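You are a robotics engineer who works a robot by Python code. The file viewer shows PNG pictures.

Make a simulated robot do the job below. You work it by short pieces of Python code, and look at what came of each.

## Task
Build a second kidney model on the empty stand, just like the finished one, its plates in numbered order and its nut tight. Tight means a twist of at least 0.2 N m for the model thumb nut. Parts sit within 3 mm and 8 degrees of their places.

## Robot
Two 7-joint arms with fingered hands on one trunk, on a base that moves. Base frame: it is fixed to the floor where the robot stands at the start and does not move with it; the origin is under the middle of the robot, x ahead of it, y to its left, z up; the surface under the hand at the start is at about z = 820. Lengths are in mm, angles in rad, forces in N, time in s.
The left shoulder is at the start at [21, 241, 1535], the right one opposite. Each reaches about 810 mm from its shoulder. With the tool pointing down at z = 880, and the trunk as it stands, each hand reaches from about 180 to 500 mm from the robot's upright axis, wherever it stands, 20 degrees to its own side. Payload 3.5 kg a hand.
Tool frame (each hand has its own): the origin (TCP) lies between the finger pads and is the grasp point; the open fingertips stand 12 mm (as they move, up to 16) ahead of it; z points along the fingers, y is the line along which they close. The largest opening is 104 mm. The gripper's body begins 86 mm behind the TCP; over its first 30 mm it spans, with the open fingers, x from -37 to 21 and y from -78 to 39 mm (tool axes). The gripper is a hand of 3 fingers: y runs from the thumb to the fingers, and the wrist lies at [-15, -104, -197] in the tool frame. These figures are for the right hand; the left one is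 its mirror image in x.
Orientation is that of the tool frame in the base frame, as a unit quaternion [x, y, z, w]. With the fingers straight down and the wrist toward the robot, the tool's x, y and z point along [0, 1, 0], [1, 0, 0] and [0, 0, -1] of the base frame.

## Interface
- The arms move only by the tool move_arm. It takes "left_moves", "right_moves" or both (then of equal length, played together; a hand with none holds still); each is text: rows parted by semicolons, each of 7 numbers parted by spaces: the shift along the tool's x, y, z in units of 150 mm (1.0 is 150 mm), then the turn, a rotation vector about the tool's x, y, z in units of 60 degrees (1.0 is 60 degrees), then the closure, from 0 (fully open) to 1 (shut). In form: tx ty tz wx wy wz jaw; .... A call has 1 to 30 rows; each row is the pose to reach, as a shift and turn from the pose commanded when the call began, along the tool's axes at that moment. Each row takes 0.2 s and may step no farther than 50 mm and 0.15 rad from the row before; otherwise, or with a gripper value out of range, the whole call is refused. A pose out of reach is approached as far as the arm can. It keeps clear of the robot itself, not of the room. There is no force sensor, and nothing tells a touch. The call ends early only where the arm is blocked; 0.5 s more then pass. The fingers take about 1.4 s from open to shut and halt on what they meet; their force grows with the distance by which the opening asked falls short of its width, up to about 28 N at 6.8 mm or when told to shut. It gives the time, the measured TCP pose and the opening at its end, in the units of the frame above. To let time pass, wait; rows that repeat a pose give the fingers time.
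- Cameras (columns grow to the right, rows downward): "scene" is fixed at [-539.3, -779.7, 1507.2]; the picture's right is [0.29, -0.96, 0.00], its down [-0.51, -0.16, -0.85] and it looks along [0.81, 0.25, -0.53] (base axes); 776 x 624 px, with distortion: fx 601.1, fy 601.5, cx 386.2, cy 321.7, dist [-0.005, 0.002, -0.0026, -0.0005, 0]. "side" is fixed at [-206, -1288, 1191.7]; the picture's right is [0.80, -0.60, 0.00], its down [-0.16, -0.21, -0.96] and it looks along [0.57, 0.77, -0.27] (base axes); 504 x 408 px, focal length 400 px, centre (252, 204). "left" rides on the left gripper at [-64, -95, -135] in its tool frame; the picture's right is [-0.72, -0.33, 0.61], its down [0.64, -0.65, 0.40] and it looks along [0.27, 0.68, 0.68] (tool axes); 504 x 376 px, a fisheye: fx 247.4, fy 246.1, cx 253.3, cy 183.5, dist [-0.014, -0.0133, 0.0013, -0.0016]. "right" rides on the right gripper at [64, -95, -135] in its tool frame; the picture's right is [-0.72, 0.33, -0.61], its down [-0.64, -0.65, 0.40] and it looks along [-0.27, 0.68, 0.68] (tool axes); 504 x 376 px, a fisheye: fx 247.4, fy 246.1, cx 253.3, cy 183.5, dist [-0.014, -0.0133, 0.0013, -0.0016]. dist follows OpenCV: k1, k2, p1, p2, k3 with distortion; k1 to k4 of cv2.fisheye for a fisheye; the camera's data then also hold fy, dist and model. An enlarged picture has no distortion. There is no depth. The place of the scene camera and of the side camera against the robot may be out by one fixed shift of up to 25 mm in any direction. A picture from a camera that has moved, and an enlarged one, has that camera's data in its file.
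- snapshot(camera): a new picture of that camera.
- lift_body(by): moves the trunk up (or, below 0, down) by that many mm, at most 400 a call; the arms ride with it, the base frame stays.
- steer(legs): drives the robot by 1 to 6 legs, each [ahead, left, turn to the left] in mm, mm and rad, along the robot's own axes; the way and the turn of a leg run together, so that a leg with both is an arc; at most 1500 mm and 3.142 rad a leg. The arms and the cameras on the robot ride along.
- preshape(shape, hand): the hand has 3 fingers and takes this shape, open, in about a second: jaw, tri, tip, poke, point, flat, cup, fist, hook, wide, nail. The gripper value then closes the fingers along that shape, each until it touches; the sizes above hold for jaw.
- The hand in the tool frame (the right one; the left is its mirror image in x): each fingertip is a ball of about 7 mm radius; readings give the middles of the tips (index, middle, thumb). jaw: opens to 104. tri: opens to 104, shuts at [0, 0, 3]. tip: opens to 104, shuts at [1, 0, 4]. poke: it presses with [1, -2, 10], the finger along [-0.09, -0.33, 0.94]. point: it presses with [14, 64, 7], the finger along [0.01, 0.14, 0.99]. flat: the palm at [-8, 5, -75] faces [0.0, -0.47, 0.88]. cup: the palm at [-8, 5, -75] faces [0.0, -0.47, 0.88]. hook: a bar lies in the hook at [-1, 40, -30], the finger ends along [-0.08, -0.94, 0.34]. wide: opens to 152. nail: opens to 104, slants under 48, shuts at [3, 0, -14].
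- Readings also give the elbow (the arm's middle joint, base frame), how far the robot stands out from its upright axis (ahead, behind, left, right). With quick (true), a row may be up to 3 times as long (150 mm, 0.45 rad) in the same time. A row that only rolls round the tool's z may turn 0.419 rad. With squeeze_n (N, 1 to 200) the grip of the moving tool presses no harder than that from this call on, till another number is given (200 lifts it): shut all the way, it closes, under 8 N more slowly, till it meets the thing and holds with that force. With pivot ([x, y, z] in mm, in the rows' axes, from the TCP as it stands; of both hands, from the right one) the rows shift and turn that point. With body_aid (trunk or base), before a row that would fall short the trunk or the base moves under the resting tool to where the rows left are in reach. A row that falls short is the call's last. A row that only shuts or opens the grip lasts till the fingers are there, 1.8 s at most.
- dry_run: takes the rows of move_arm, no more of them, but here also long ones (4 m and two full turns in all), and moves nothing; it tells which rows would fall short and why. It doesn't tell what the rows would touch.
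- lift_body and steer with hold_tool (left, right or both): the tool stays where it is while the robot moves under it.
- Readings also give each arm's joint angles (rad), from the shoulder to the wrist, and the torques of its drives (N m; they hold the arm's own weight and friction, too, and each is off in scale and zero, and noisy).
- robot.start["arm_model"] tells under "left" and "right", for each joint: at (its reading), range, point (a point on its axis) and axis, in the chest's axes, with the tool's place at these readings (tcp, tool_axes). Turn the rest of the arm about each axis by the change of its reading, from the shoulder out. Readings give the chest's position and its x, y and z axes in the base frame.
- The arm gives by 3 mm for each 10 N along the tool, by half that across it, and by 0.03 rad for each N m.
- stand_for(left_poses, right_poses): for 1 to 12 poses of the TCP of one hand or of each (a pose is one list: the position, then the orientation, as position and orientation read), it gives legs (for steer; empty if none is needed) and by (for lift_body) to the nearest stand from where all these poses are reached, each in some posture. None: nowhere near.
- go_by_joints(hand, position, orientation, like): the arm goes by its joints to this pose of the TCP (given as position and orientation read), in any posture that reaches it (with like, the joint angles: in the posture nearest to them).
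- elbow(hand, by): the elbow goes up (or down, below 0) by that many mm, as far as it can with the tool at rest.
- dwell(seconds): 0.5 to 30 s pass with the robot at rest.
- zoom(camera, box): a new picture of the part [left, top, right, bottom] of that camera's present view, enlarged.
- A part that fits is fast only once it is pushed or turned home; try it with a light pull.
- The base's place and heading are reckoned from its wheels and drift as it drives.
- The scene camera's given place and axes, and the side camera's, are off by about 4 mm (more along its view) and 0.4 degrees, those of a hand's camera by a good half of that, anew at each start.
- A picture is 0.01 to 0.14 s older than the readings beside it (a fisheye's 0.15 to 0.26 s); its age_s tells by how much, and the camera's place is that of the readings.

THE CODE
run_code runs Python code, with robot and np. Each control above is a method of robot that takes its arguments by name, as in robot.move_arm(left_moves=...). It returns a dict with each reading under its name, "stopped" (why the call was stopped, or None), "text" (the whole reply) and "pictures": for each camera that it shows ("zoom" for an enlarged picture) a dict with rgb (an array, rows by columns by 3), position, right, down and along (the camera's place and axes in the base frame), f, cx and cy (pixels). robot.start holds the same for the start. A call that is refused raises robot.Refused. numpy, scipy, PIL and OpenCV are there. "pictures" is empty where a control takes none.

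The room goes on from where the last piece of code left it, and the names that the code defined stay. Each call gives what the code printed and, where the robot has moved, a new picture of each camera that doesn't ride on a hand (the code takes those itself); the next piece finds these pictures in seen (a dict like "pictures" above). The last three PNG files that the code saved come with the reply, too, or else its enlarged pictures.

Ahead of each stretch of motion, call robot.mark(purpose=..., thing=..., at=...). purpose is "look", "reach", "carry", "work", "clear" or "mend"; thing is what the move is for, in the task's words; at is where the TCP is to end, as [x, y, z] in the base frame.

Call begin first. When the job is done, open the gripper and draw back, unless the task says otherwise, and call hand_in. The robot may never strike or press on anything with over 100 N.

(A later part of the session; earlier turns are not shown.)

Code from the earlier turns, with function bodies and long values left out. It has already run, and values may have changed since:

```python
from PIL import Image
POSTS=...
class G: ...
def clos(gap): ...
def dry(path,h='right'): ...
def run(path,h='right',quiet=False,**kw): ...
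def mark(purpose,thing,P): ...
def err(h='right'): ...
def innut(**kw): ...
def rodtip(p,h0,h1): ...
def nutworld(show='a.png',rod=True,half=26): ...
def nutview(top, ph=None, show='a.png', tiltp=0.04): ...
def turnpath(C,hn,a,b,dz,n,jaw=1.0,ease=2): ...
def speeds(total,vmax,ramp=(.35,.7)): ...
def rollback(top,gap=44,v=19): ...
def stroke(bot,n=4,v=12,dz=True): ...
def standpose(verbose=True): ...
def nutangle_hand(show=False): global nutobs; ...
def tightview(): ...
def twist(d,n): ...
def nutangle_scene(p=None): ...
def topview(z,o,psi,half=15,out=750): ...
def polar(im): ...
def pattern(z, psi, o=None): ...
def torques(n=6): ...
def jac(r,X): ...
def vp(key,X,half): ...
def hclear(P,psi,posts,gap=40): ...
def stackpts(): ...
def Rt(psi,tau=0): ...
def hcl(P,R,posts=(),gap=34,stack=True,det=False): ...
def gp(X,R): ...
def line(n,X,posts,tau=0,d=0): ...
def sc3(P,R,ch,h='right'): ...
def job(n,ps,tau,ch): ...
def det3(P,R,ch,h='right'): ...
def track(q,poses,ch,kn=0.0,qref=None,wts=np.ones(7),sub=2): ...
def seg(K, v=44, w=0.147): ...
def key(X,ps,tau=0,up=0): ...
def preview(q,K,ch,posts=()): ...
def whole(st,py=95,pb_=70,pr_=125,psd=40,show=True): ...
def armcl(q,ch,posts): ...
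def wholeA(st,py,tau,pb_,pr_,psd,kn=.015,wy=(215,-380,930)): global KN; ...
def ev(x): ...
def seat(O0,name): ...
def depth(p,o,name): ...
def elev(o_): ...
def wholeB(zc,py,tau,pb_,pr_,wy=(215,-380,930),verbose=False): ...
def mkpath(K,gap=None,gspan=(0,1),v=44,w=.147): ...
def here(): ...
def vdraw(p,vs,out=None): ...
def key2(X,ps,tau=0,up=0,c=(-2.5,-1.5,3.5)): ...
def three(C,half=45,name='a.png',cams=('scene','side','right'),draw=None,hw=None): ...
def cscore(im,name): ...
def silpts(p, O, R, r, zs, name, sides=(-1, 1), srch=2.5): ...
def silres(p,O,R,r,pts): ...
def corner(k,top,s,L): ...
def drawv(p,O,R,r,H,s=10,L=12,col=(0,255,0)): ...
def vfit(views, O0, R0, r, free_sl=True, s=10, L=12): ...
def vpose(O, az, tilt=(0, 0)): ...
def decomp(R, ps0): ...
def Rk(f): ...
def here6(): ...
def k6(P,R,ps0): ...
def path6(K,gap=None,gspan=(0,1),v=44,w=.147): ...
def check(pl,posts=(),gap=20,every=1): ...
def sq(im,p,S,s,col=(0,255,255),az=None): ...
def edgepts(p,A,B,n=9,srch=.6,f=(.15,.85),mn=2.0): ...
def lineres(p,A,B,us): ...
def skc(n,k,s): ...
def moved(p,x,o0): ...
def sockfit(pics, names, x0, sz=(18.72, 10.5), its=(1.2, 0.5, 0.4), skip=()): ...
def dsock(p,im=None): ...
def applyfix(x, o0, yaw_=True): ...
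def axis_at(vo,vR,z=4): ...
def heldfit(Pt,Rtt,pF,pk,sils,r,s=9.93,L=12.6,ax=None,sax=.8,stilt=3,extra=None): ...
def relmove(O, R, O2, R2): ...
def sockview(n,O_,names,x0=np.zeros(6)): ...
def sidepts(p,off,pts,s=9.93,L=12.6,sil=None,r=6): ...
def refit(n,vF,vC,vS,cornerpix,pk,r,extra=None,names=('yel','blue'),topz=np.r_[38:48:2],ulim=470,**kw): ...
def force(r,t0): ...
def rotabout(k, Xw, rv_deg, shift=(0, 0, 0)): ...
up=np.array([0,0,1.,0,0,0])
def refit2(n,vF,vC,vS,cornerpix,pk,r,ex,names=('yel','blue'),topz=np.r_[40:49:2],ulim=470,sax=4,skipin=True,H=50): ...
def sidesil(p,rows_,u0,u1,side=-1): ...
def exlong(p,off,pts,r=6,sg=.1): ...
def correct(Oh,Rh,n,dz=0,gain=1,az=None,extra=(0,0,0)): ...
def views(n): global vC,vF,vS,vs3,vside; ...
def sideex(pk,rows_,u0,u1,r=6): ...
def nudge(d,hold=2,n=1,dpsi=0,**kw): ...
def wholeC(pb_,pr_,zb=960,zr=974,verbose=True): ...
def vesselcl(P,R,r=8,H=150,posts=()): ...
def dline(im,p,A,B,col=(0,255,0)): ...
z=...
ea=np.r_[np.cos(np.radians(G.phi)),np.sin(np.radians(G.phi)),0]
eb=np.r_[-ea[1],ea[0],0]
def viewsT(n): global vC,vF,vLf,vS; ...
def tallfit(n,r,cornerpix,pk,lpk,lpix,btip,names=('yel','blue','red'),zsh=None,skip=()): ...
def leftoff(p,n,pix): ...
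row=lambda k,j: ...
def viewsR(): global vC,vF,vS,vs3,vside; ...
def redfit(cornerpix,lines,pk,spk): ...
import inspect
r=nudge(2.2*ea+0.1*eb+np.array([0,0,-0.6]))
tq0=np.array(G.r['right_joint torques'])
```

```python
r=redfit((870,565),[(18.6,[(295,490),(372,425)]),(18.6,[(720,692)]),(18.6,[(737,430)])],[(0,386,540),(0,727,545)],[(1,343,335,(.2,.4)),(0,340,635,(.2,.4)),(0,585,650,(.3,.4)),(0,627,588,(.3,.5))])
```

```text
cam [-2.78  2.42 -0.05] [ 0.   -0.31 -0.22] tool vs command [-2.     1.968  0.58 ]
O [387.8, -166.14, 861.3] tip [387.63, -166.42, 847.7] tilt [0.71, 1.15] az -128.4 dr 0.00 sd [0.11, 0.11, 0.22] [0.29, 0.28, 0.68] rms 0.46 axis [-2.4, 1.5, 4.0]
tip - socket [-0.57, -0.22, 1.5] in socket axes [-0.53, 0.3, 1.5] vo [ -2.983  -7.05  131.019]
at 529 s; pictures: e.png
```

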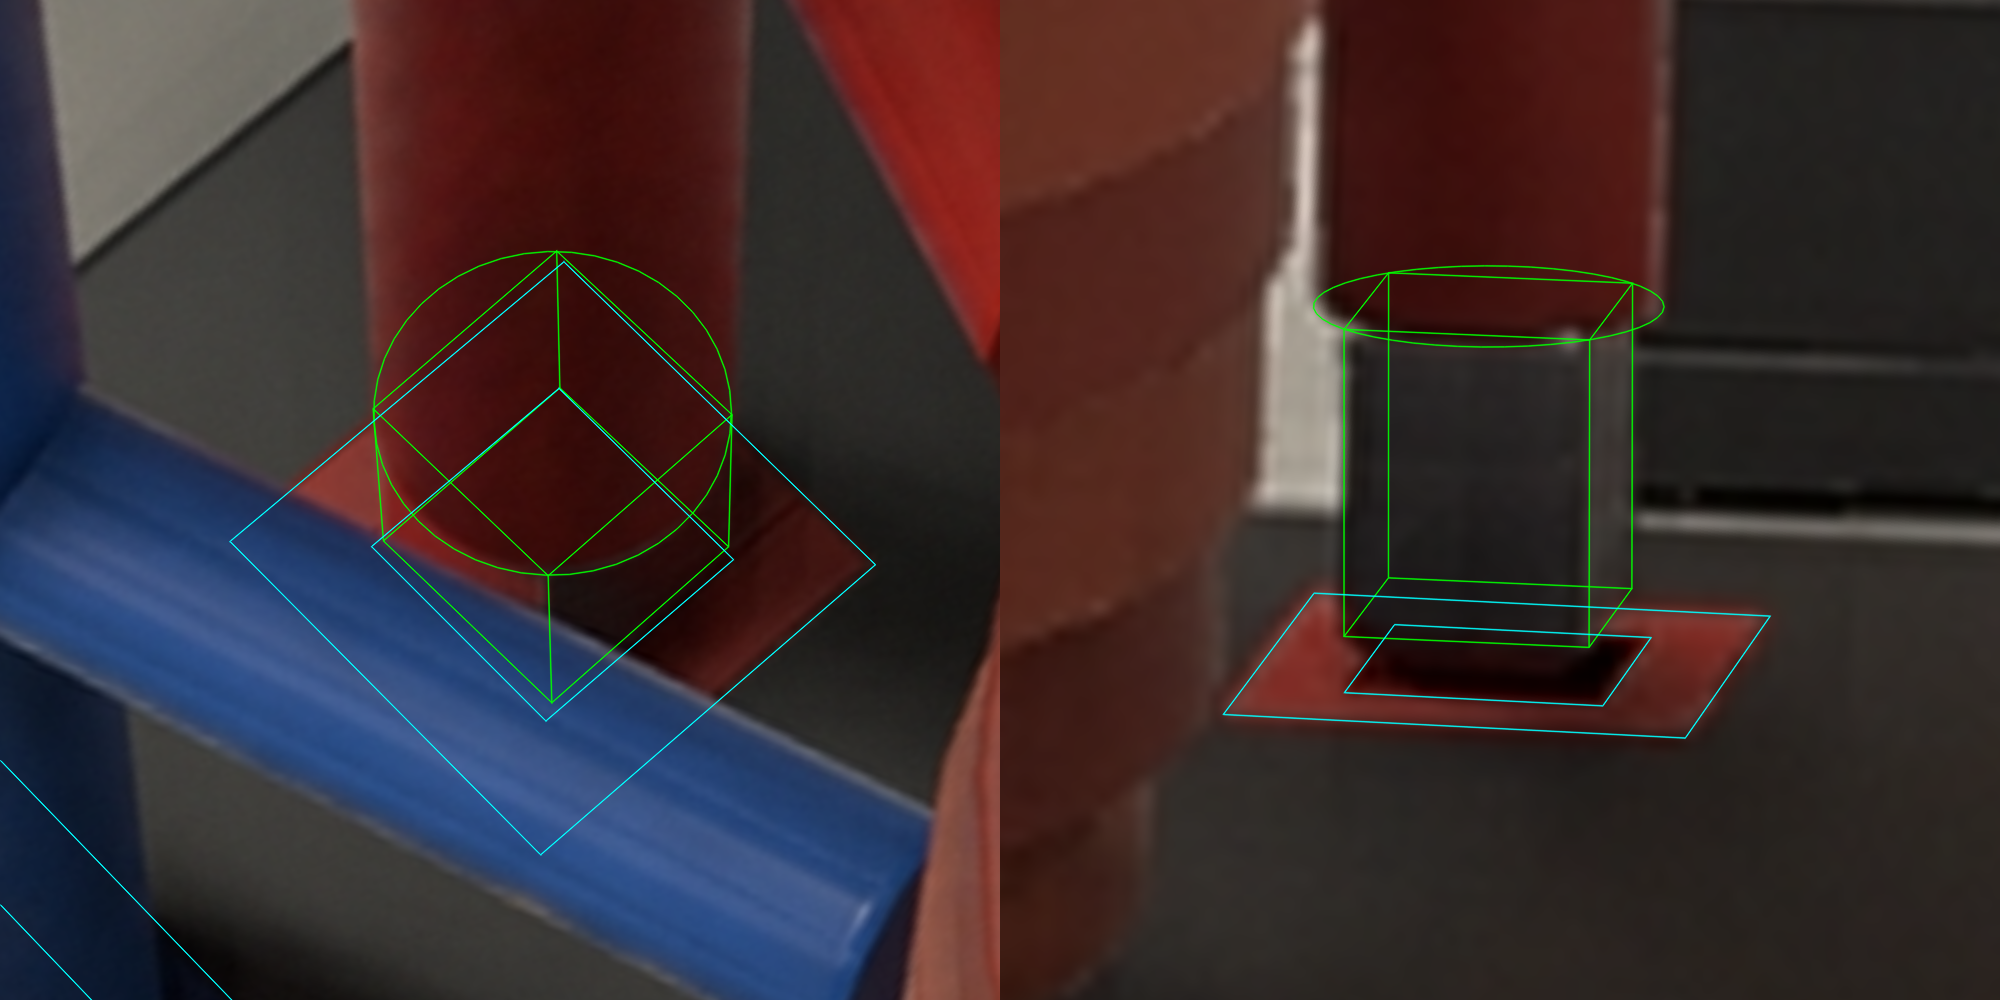

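```python
r=nudge(0.4*ea-0.25*eb+np.array([0,0,-5.5]),n=2,hold=2)
print(force(G.r,tq0))
viewsR()
```

```text
t 529.5 stop None P [ 383.8 -155.4  985.7] yaw 42.82 tilt [2.12, 1.7] gap 6.6 tips [[5.6, 5.5, 2.9], [-11.1, 6.9, 4.0], [0.9, -8.3, 1.0]] 
   q [0.675, 0.279, -0.7, 1.421, 0.368, -1.115, 0.356] elb [164.8, -479.7, 1146.6] chest [-163.9, -298.7, 1369.8] base [-175.2, -304.3, 0.454]
(array([ 3.398, -1.931,  1.577]), array([ 0.081, -0.474, -0.479])) [-2.5 -2.3  1. ]
[-2.5 -2.3  1. ]
at 530 s; pictures: scene, side, d.png
```

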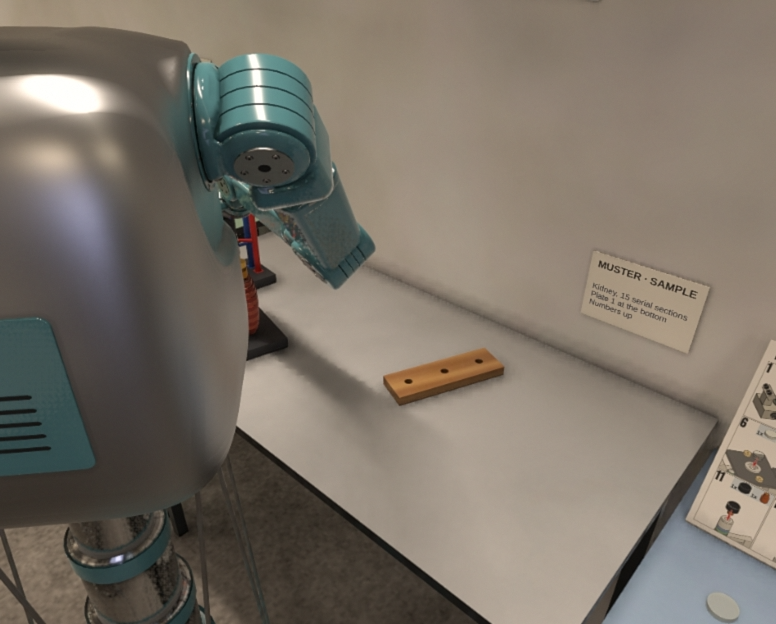

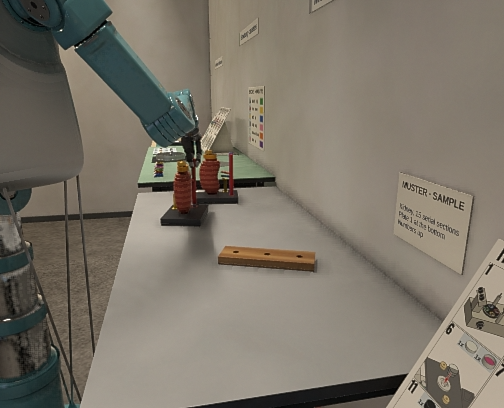

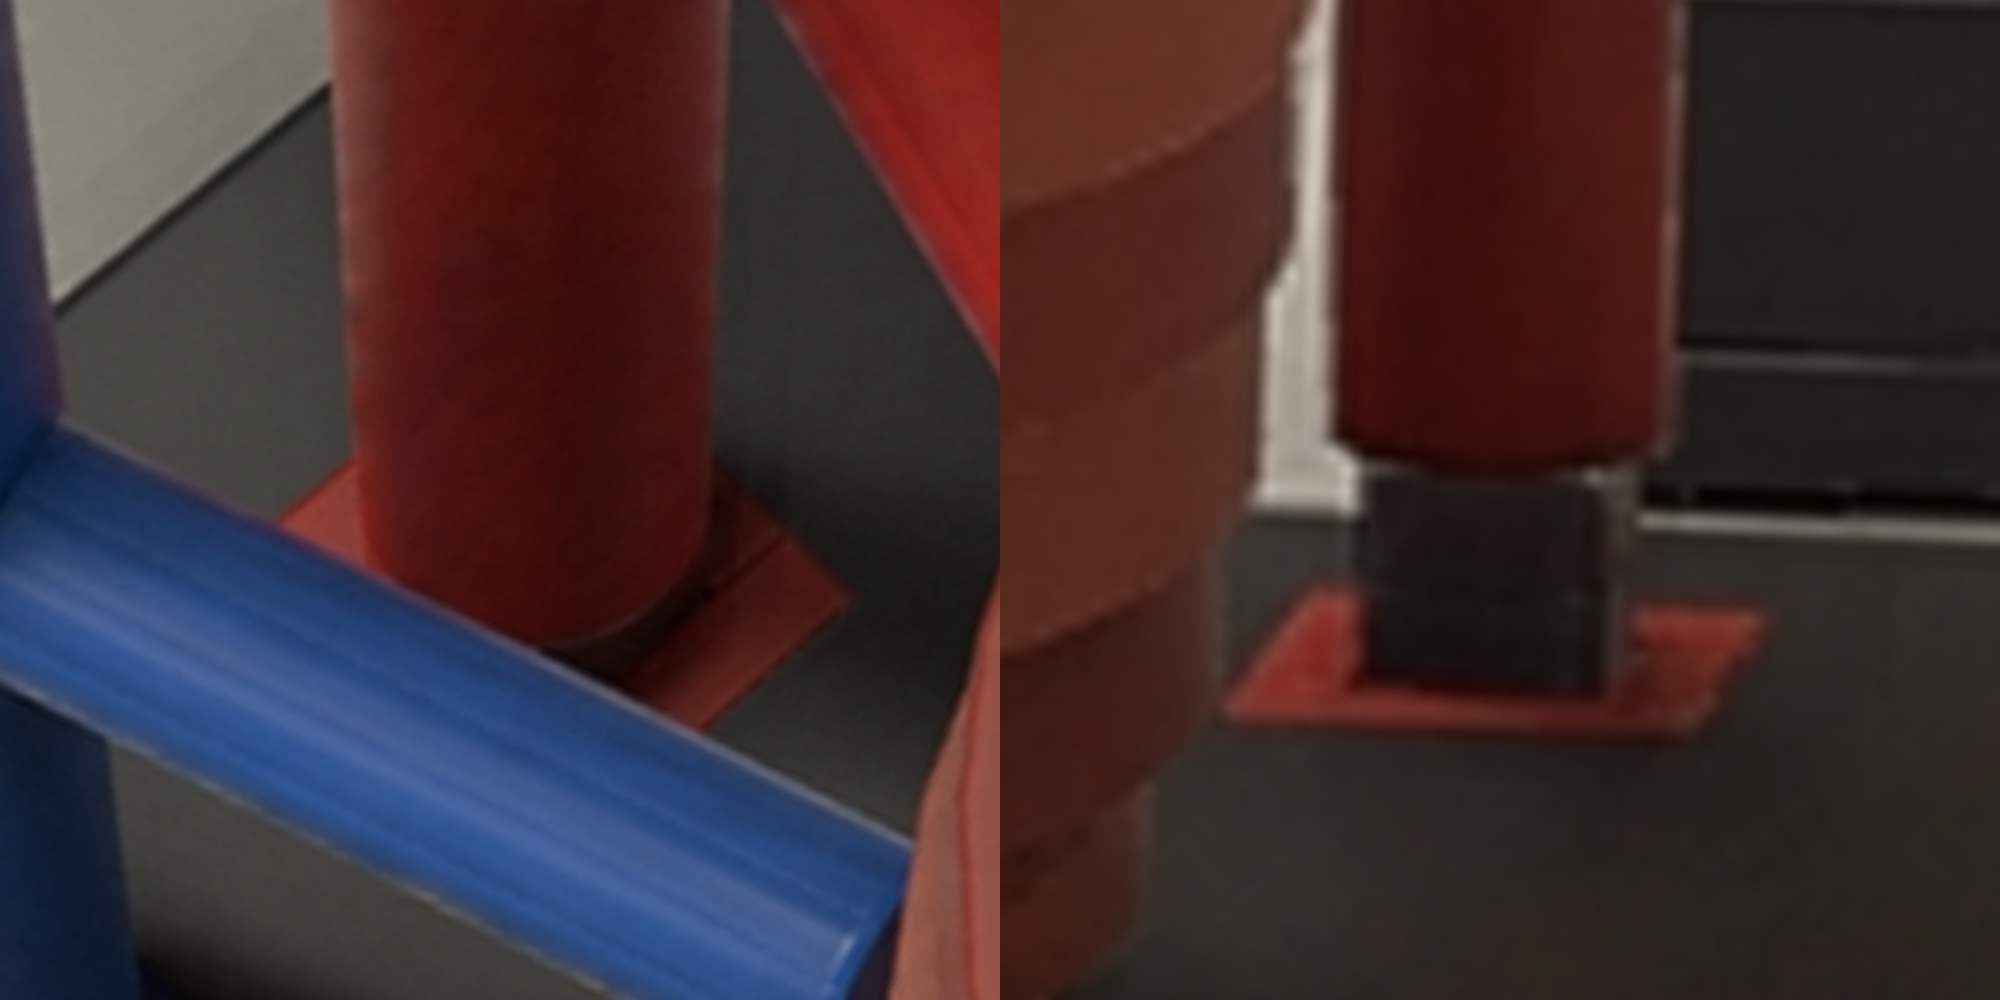

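```python
s=robot.snapshot(camera='right')
print(s['right_finger_gap'],s['right_fingertips'],s['right_position'])
from PIL import Image
Image.fromarray(s['pictures']['right']['rgb']).resize((1512,1128),Image.LANCZOS).save('a.png')
z=robot.zoom(camera='side',box=[160,130,240,230])
Image.fromarray(z['pictures']['zoom']['rgb']).save('b.png')
print(z['pictures']['zoom']['rgb'].shape)
```

```text
Traceback (most recent call last):
  File "code286", line 2, in <module>
    print(s['right_finger_gap'],s['right_fingertips'],s['right_position'])
          ~^^^^^^^^^^^^^^^^^^^^
KeyError: 'right_finger_gap'
at 530 s; pictures: none, as the robot has not moved
```

```python
from PIL import Image
Image.fromarray(s['pictures']['right']['rgb']).resize((1512,1128),Image.LANCZOS).save('a.png')
z=robot.zoom(camera='side',box=[150,130,250,230])
Image.fromarray(z['pictures']['zoom']['rgb']).resize((1200,1200),Image.LANCZOS).save('b.png')
print(z['pictures']['zoom']['rgb'].shape)
```

```text
(408, 504, 3)
at 530 s; pictures: a.png, b.png
```

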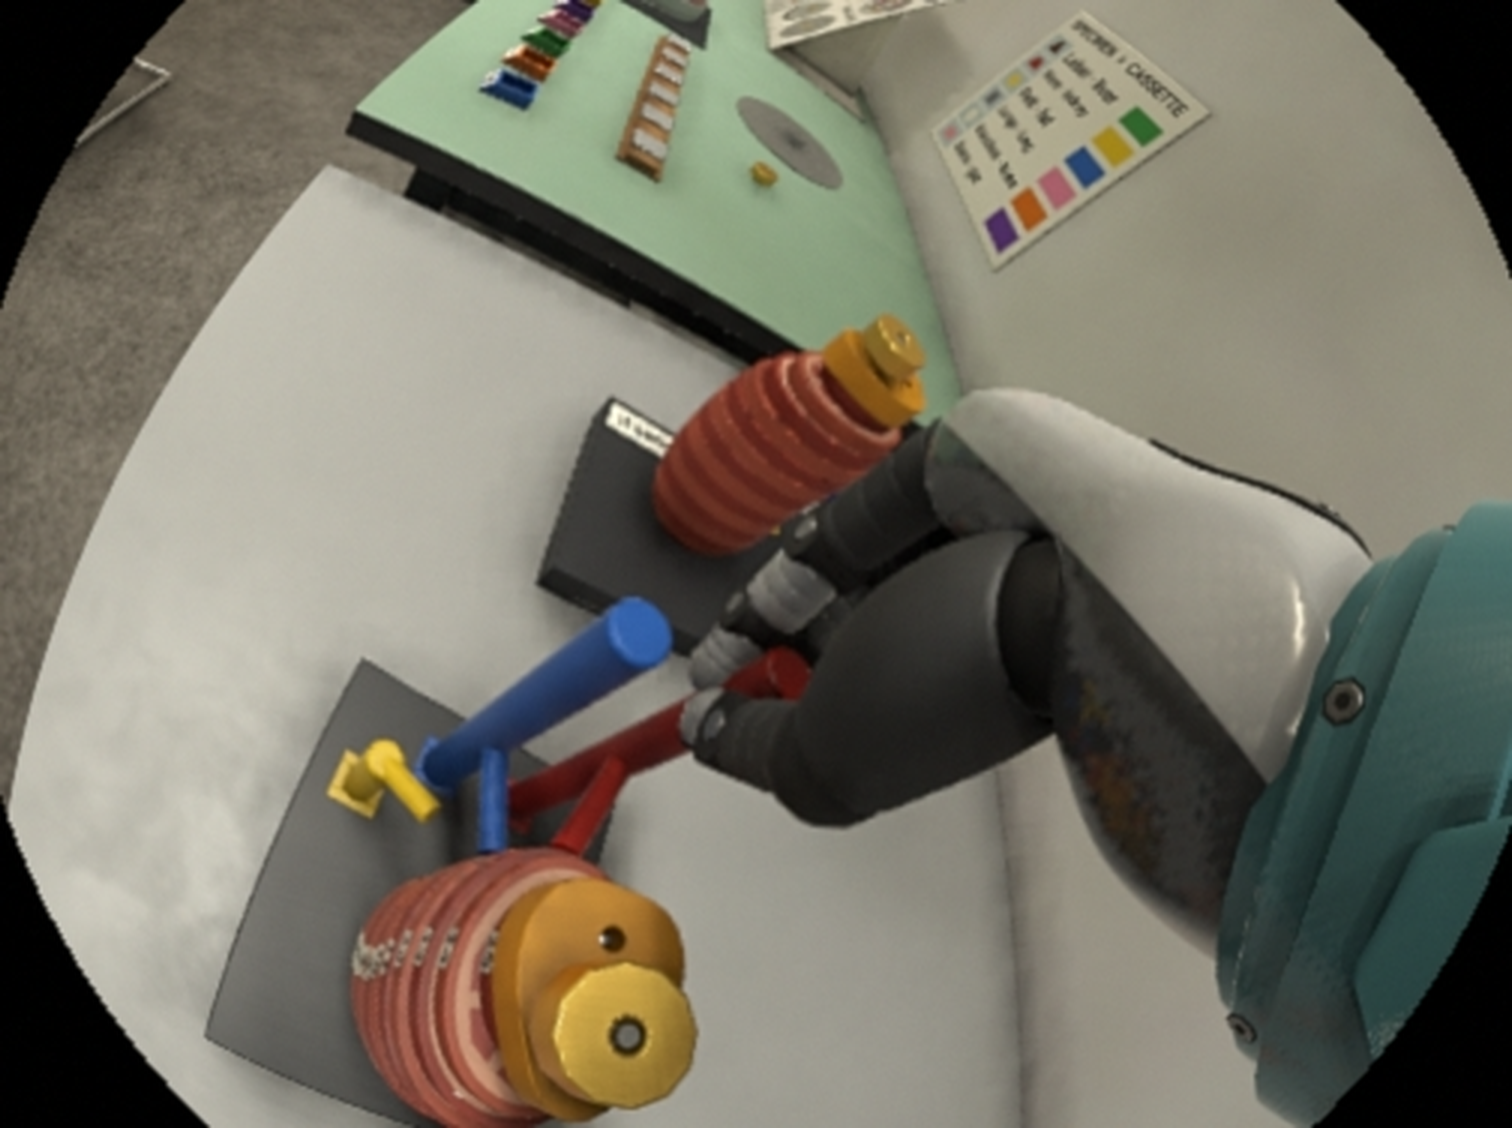

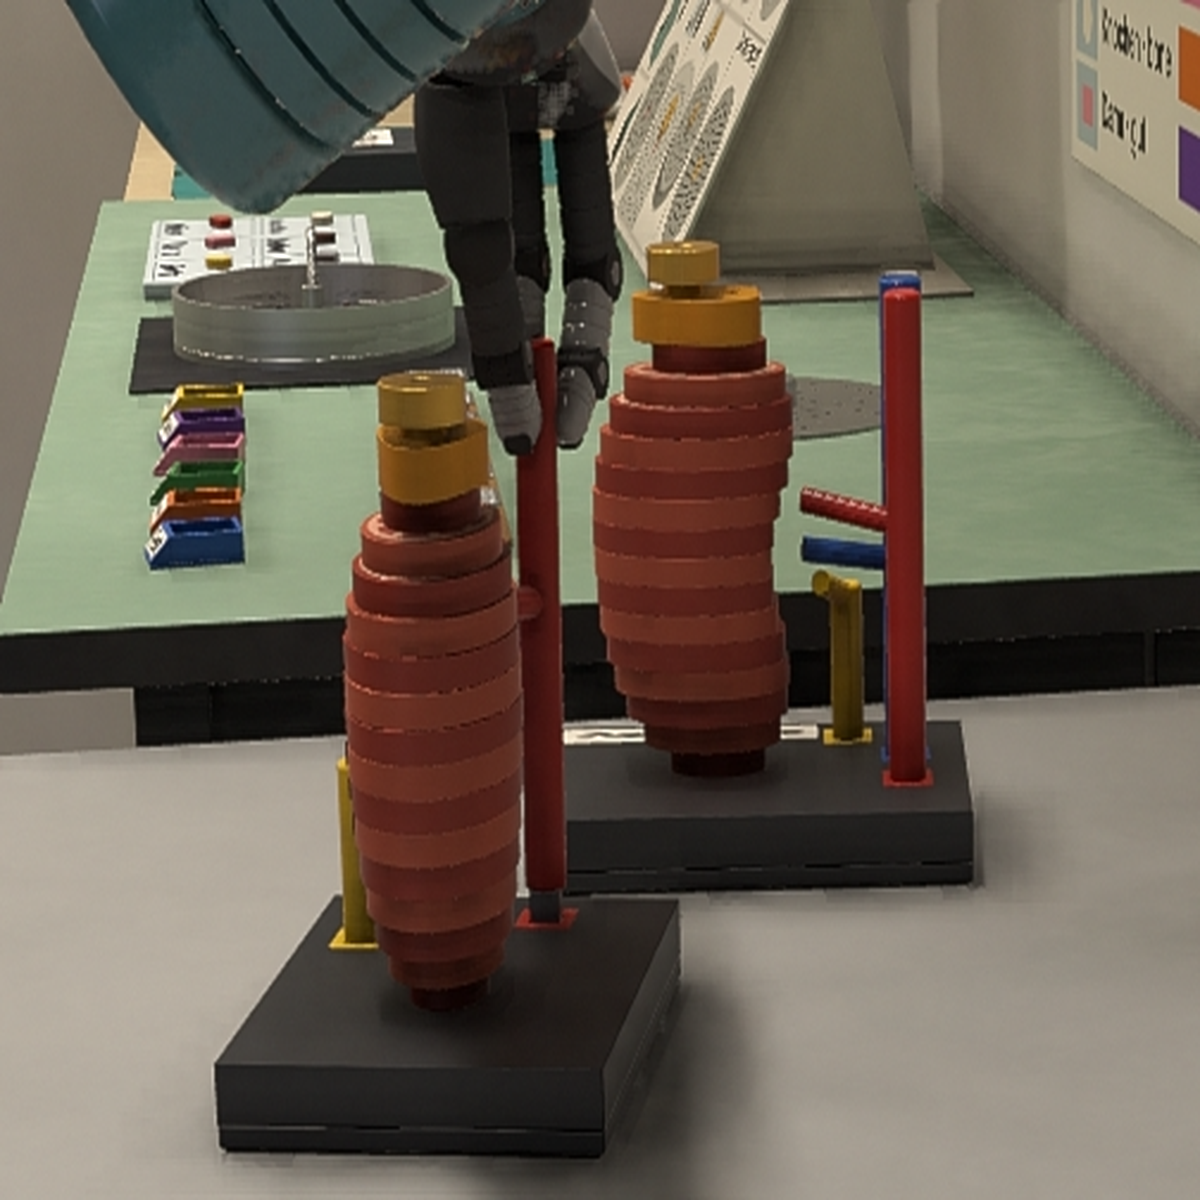

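```python
r=nudge(np.array([0,0,-11.0]),n=3,hold=2)
print(force(G.r,tq0))
viewsR()
```

```text
t 530.9 stop None P [ 381.4 -153.9  974.2] yaw 42.82 tilt [2.12, 1.7] gap 4.8 tips [[5.9, 7.3, 2.6], [-11.1, 6.9, 4.0], [1.0, -8.8, 2.0]] 
   q [0.667, 0.271, -0.705, 1.393, 0.36, -1.084, 0.353] elb [160.1, -479.0, 1144.6] chest [-164.1, -298.8, 1369.8] base [-175.2, -304.3, 0.454]
(array([ 0.998, -0.431,  1.077]), array([ 0.081, -0.474, -0.479])) [-0.   0.6 -3.3]
[-0.   0.6 -3.3]
at 531 s; pictures: scene, side, d.png
```

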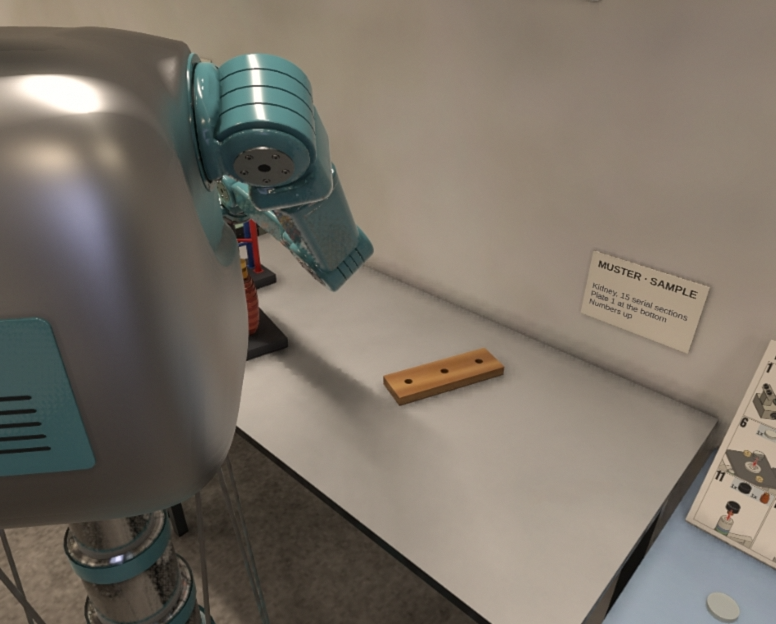

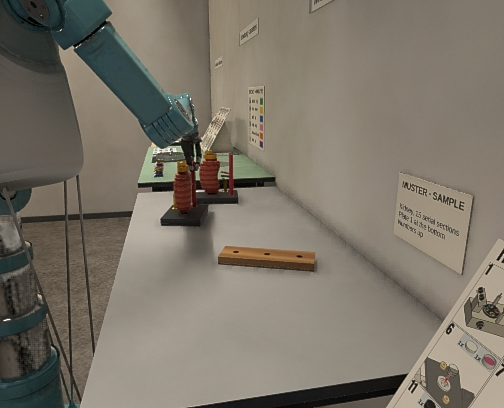

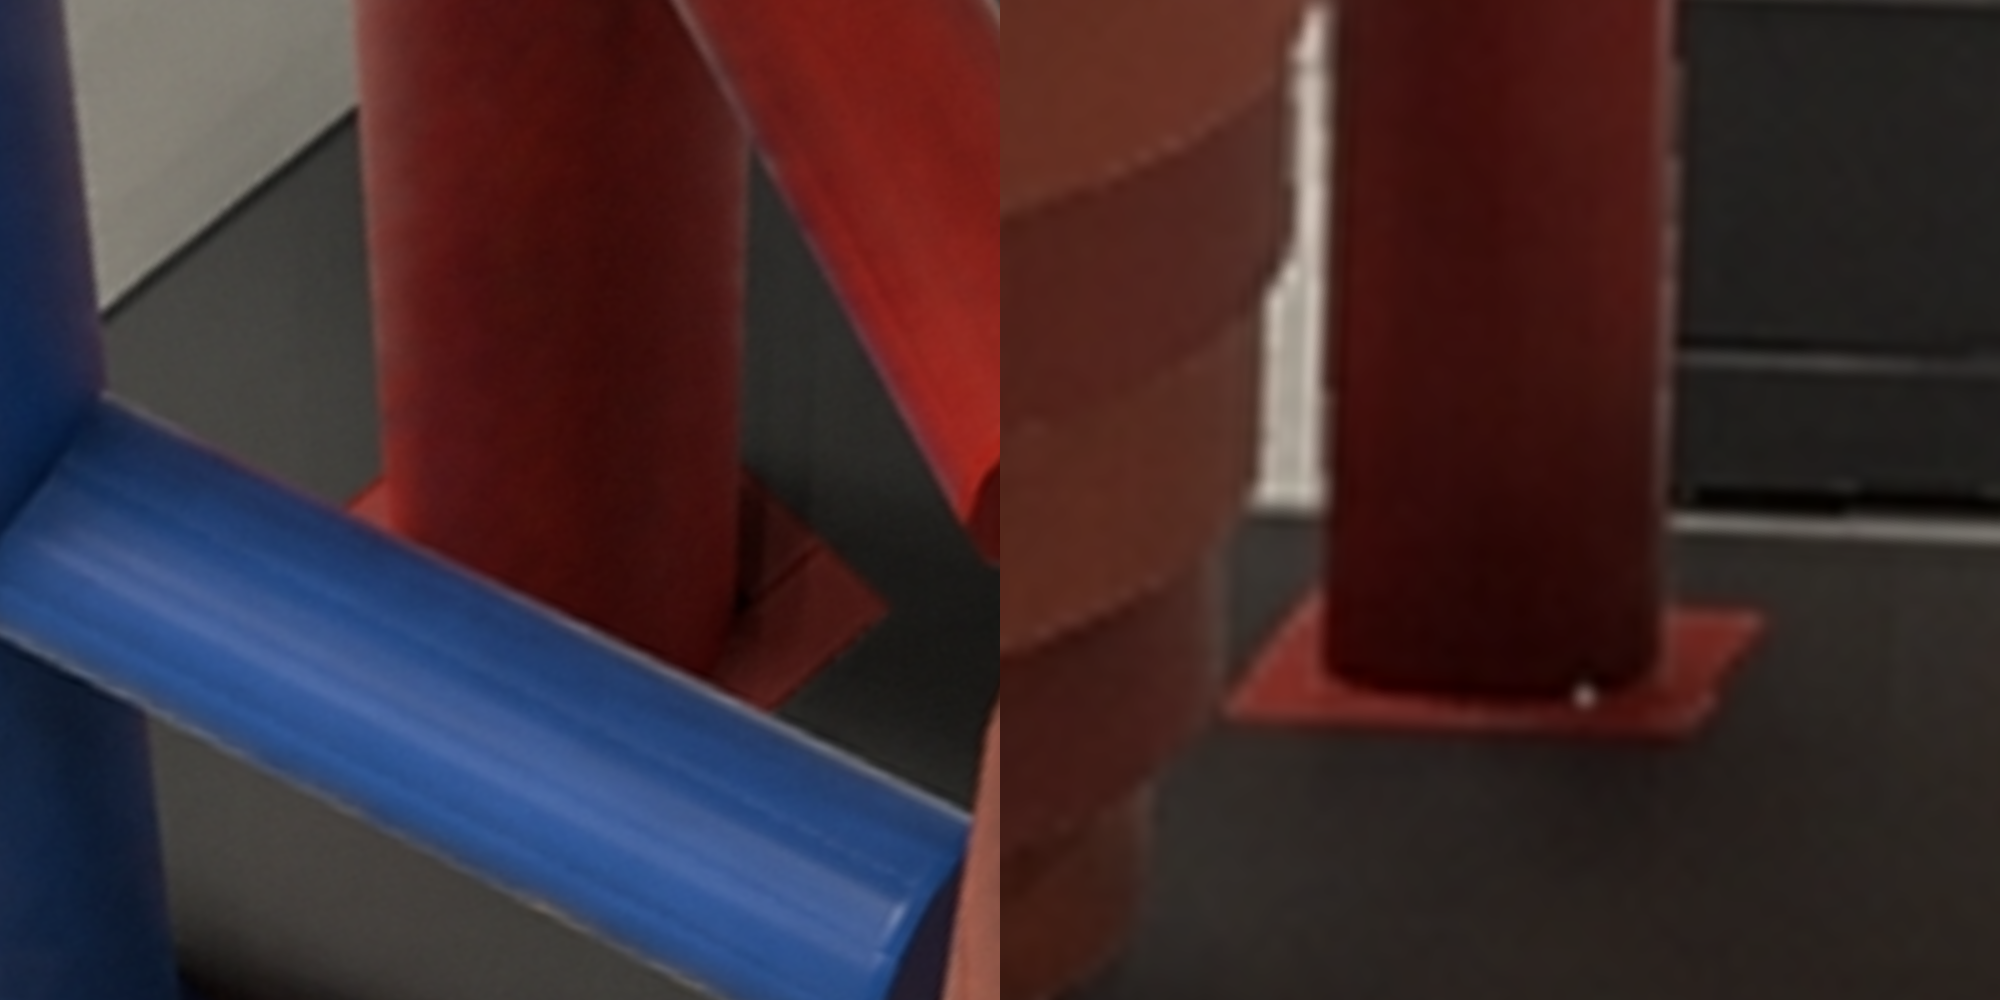

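```python
s=robot.snapshot(camera='right')
Image.fromarray(s['pictures']['right']['rgb']).resize((1512,1128),Image.LANCZOS).save('a.png')
z=robot.zoom(camera='side',box=[150,140,250,221])
Image.fromarray(z['pictures']['zoom']['rgb']).resize((1512,1224),Image.LANCZOS).save('b.png')
print(here6())
import types
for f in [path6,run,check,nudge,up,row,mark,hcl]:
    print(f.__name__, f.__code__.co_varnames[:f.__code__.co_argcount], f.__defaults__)
print({k:v for k,v in POSTS.items()})
```

```text
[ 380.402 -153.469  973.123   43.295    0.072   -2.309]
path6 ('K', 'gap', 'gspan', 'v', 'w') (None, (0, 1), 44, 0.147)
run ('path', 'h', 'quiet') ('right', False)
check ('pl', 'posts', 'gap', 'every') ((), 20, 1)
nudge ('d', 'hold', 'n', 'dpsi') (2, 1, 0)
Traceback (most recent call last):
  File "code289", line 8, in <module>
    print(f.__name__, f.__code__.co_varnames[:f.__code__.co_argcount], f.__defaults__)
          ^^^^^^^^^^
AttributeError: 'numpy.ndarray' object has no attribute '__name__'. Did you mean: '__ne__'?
at 531 s; pictures: a.png, b.png
```

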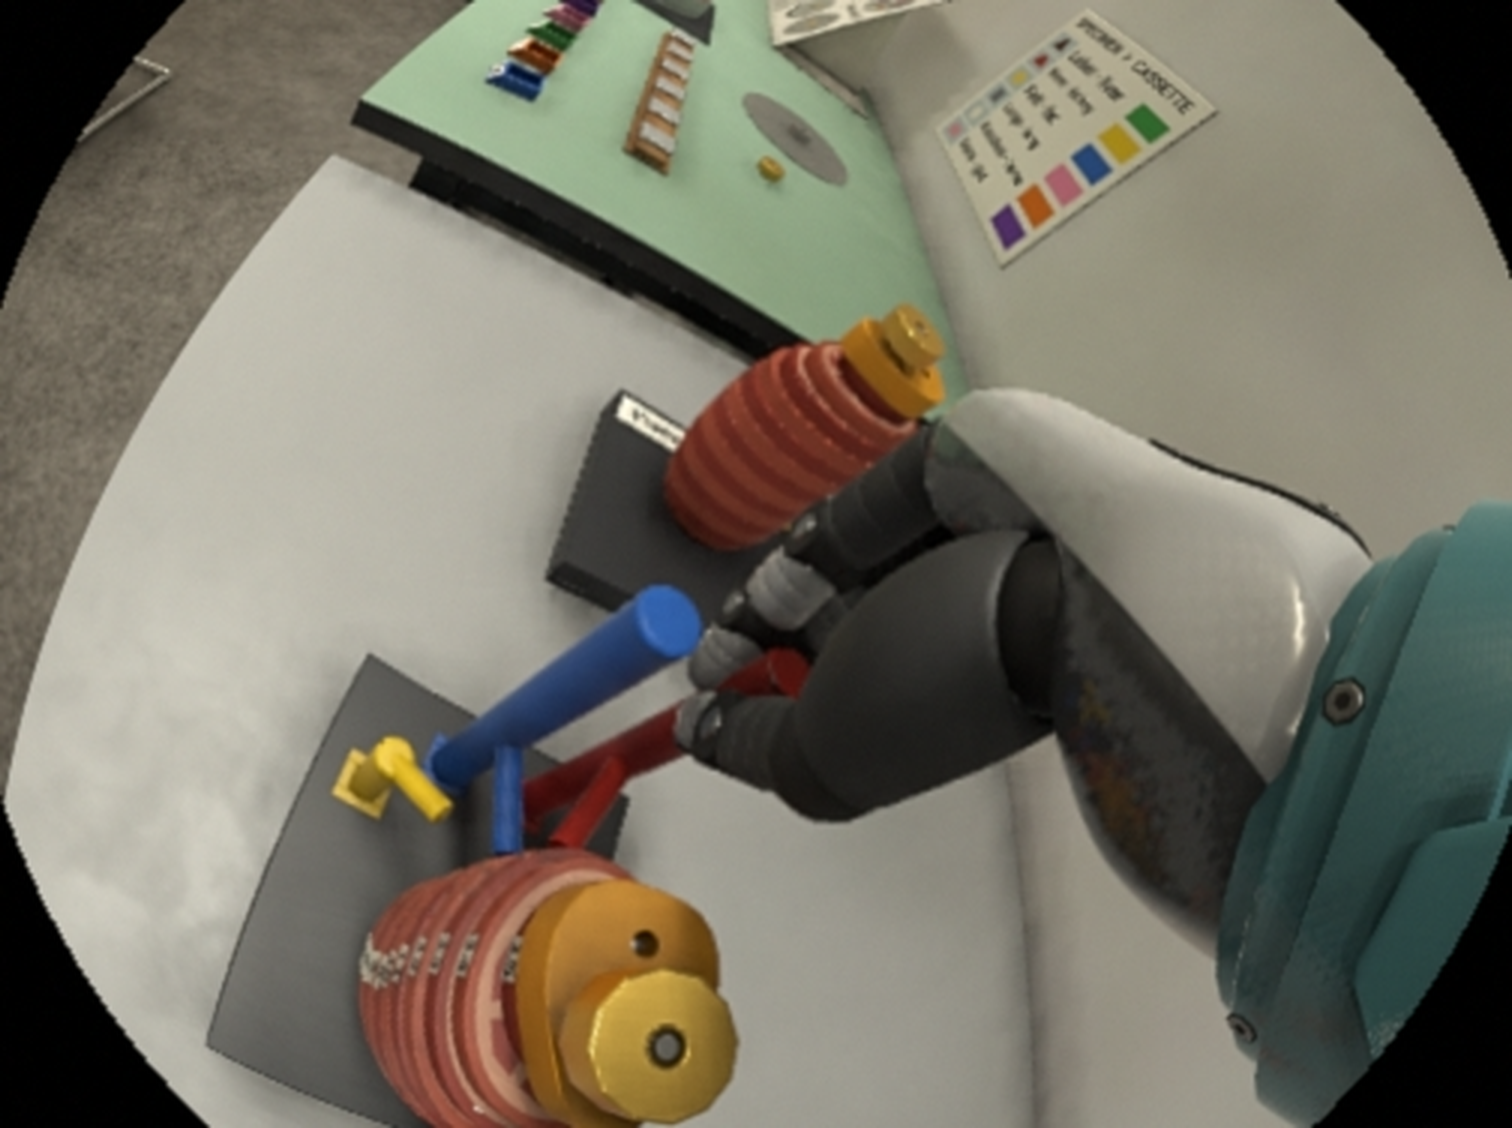

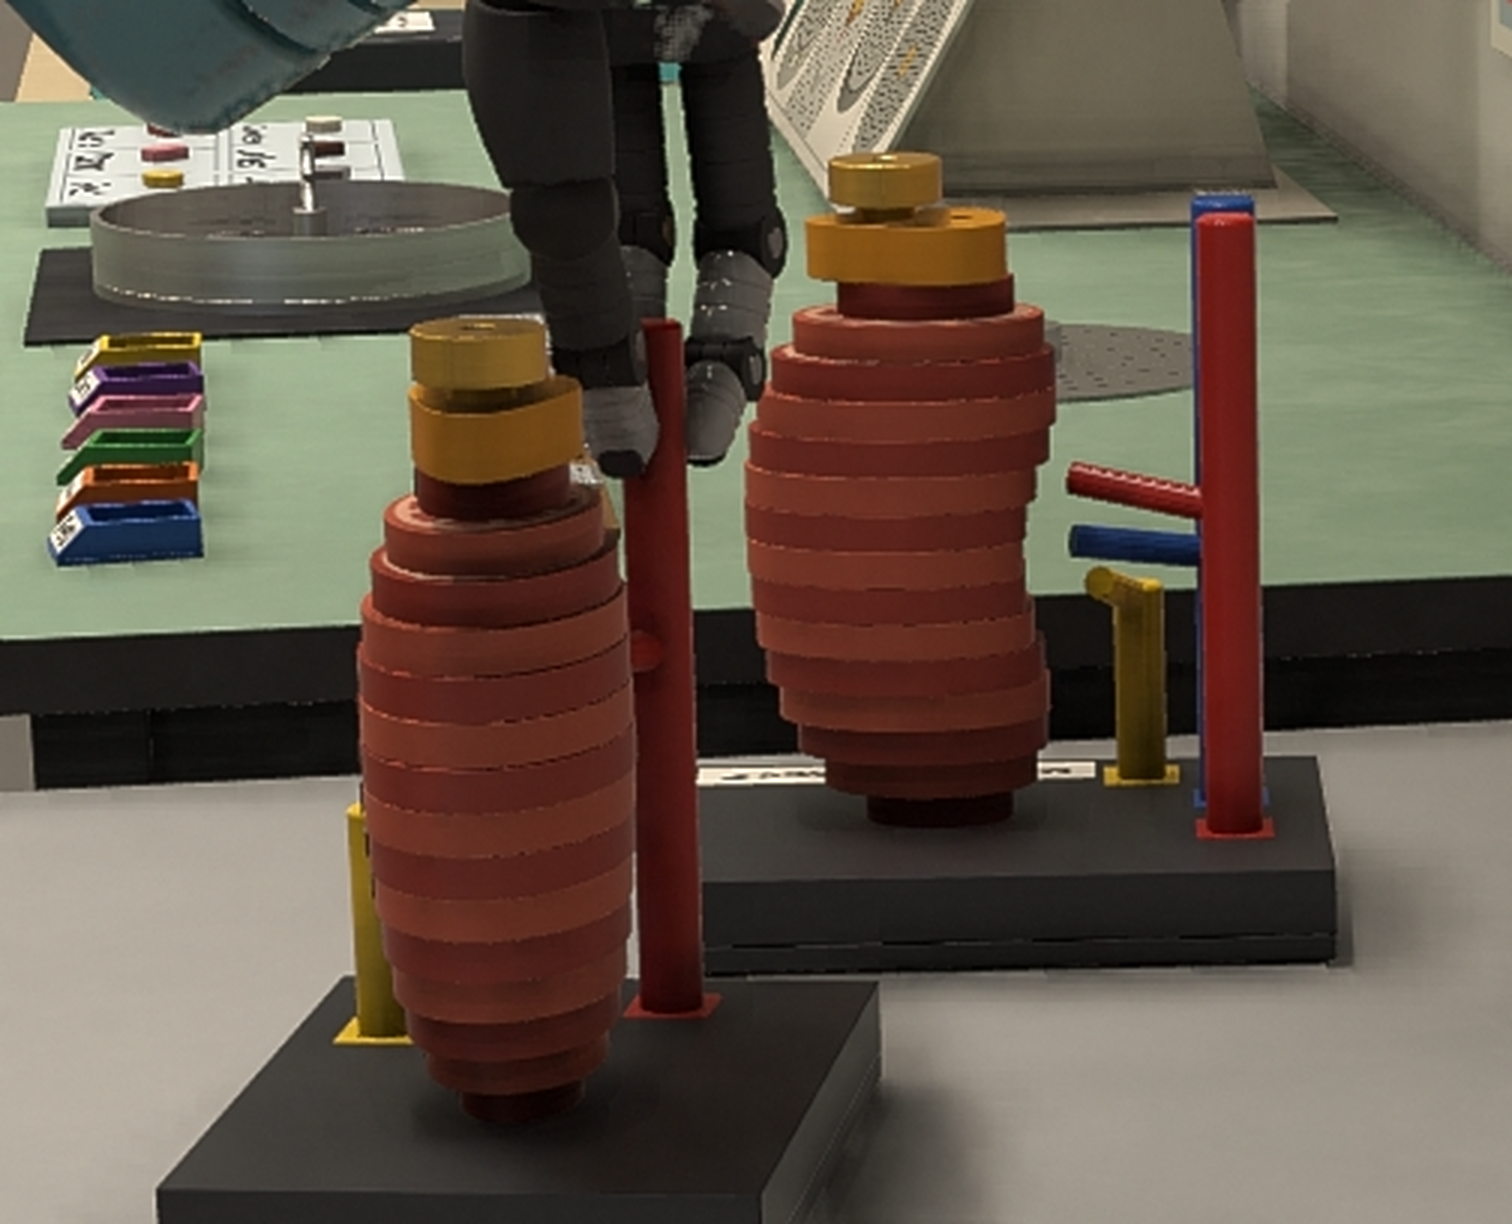

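```python
k0=here6(); print(k0, up)
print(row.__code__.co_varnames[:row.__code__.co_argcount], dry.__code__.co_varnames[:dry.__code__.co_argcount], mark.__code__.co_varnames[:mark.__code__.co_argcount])
r0=row(k0,clos(22)); print(r0)
k1=k0.copy(); k1[2]+=72
k2=k1.copy(); k2[:3]+=np.array([-25,-45,40]); 
k3=k2.copy(); k3[:3]+=np.array([-95,-130,20]); k3[3]=30
pl=path6([k0,k1,k2,k3],gap=None)
print(len(pl)); 
for p in pl: print(p[0].round(1),p[2])
print(POSTS.keys())
for k,v in POSTS.items(): print(k,v)
```

```text
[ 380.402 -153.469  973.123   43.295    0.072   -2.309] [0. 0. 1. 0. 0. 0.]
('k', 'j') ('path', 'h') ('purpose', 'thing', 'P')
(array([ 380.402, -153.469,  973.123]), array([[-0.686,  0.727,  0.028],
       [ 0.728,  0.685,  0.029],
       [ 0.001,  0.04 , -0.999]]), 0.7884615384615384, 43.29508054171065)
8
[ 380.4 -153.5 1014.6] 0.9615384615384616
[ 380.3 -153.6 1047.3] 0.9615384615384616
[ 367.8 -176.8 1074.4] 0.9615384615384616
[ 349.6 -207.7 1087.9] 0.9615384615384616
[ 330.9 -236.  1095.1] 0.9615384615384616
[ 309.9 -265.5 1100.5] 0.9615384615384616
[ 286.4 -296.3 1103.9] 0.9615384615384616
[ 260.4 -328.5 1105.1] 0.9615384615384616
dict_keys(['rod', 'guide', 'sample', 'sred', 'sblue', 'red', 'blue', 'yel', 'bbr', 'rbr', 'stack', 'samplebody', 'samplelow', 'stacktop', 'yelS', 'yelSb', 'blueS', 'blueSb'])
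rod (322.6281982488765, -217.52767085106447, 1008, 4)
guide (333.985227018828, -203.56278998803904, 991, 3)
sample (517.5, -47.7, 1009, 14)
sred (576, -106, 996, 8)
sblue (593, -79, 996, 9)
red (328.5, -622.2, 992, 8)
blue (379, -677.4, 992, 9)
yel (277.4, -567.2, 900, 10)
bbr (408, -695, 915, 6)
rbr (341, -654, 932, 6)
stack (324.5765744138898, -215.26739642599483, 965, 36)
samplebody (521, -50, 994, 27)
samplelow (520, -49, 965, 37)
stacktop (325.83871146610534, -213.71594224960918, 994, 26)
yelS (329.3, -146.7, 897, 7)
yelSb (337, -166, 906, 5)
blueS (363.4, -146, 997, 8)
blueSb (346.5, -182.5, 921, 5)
at 531 s; pictures: none, as the robot has not moved
```

```python
G0=24
pl=path6([k0,k1,k2,k3],gap=None,v=36)
n=len(pl)
rows=[row(k0,clos(G0))]
zs=[p[0][2] for p in pl]
m=[i for i,z_ in enumerate(zs) if z_>1050][0]
for i,p in enumerate(pl):
    g=G0 if i<=m else G0+(104-G0)*min(1,(i-m)/(n-1-m))
    rows.append((p[0],p[1],clos(g),p[3]))
for p in rows: print(p[0].round(1),round(p[2],2))
posts=[POSTS[k] for k in ['blueS','blueSb','stack','stacktop','rod','sample','samplebody','sred','sblue']]
try:
    print(check(rows[:m+2],['blueS','blueSb','stack','stacktop','rod'],G0))
    print(check(rows[m+2:],['blueS','blueSb','stack','stacktop','rod'],104))
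except Exception as e:
    print('err',e)
    print(check(rows[:m+2],posts,G0))
    print(check(rows[m+2:],posts,104))
print(dry(rows))
```

```text
[ 380.4 -153.5  973.1] 0.77
[ 380.4 -153.5 1006.9] 0.77
[ 380.4 -153.5 1035.4] 0.77
[ 377.4 -159.1 1058.8] 0.77
[ 364.  -183.7 1078.5] 0.66
[ 349.6 -207.7 1087.9] 0.55
[ 334.9 -230.3 1093.8] 0.44
[ 318.6 -253.6 1098.6] 0.33
[ 300.8 -277.7 1102.1] 0.22
[ 281.4 -302.6 1104.4] 0.11
[ 260.4 -328.5 1105.1] 0.0
err too many values to unpack (expected 4)
[ 380. -153.  973.] psi 43 err 0 lim 0.67 arm [113. 101.] hand 17 [0.67, 0.27, -0.7, 1.38, 0.37, -1.08, 0.34]
[ 380. -153. 1007.] psi 43 err 0 lim 0.68 arm [146. 107.] hand 19 [0.7, 0.28, -0.69, 1.46, 0.39, -1.18, 0.35]
[ 380. -153. 1035.] psi 43 err 0 lim 0.69 arm [174. 111.] hand 38 [0.73, 0.28, -0.67, 1.52, 0.41, -1.26, 0.36]
[ 377. -159. 1059.] psi 43 err 0 lim 0.68 arm [195. 116.] hand 59 [0.75, 0.3, -0.66, 1.58, 0.43, -1.33, 0.37]
Traceback (most recent call last):
  File "code291", line 17, in <module>
    print(check(rows[:m+2],posts,G0))
          ~~~~~^^^^^^^^^^^^^^^^^^^^^
  File "code213", line 22, in check
    print(dry(pl))
          ~~~^^^^
  File "code19", line 42, in dry
    return robot.dry_run(**{h+'_moves':rows(p,h)})['text']
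                                       ~~~~^^^^^
TypeError: 'list' object is not callable
at 531 s; pictures: none, as the robot has not moved
```

```python
RW=list(rows)
import dis
print(vars(G).keys() if hasattr(G,'__dict__') else None)
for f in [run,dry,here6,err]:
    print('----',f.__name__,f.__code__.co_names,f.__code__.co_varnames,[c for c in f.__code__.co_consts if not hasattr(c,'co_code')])
dis.dis(run)
```

```text
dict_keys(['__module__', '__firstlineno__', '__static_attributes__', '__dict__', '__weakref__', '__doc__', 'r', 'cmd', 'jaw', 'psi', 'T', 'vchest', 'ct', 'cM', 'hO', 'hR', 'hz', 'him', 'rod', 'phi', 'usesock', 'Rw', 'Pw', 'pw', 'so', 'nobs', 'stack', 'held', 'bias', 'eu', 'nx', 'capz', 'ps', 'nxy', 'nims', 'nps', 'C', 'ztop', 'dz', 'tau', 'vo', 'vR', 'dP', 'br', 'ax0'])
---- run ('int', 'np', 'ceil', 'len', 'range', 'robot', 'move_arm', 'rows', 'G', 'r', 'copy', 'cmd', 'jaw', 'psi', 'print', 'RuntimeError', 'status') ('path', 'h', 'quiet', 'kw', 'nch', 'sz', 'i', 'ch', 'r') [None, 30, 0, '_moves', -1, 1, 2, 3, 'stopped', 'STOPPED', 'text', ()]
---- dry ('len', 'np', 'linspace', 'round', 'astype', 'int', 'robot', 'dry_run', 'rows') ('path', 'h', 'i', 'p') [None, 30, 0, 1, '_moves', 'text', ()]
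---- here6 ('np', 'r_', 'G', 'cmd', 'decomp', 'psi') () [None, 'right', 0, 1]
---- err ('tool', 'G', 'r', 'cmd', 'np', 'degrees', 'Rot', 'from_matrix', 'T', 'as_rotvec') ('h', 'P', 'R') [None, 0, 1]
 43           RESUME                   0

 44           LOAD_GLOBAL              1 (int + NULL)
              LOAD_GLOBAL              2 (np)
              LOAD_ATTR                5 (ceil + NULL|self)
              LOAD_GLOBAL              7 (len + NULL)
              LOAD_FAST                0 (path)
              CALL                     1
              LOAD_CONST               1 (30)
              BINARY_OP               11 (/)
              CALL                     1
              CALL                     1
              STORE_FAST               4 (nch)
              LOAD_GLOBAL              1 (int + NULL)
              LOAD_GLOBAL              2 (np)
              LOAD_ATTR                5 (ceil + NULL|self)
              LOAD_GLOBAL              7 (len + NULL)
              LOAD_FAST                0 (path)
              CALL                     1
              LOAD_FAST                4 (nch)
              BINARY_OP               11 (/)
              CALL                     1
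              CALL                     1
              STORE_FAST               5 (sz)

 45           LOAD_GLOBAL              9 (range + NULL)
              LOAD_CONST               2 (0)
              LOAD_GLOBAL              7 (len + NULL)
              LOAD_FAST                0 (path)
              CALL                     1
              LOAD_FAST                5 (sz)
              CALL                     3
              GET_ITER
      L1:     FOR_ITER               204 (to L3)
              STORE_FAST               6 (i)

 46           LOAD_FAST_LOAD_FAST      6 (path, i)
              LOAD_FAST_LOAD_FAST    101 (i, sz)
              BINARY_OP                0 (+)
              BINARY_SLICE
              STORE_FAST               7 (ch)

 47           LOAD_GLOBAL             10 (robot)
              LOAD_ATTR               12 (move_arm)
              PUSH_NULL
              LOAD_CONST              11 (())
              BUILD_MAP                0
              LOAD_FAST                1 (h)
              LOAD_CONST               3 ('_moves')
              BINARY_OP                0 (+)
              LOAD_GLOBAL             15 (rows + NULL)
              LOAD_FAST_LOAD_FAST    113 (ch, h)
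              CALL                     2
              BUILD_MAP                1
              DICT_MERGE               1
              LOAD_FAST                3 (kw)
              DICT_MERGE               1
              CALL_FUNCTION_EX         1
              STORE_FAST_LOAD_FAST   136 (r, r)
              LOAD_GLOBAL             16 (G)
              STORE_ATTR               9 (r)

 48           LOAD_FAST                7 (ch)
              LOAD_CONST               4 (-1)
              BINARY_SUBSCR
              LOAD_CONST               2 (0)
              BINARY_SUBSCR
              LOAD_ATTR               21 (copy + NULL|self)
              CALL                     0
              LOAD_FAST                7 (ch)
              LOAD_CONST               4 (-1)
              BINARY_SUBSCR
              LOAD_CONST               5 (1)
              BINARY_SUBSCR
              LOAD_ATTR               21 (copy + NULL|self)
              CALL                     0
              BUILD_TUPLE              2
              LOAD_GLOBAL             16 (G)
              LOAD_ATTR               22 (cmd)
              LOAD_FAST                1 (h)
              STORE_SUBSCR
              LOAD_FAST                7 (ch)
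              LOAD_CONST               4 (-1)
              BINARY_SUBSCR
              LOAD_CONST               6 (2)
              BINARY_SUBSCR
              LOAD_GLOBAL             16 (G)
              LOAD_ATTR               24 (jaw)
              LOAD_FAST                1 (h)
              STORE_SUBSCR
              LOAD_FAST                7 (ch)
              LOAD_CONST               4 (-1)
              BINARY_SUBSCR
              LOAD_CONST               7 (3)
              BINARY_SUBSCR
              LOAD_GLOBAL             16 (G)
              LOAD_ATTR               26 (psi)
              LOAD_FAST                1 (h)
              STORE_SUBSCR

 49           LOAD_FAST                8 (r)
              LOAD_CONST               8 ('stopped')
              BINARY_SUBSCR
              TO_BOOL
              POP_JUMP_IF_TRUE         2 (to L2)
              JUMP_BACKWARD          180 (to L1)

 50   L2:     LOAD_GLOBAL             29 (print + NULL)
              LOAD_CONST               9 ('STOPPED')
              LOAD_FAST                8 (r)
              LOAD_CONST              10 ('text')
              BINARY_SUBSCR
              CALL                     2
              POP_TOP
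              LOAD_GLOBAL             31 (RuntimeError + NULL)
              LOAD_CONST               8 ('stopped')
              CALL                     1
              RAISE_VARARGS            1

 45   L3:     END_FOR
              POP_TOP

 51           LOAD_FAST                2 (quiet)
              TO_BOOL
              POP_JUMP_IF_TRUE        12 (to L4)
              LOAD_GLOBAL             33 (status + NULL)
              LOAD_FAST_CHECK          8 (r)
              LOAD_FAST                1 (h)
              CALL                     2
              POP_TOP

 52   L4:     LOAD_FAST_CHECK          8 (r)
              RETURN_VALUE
at 531 s; pictures: none, as the robot has not moved
```

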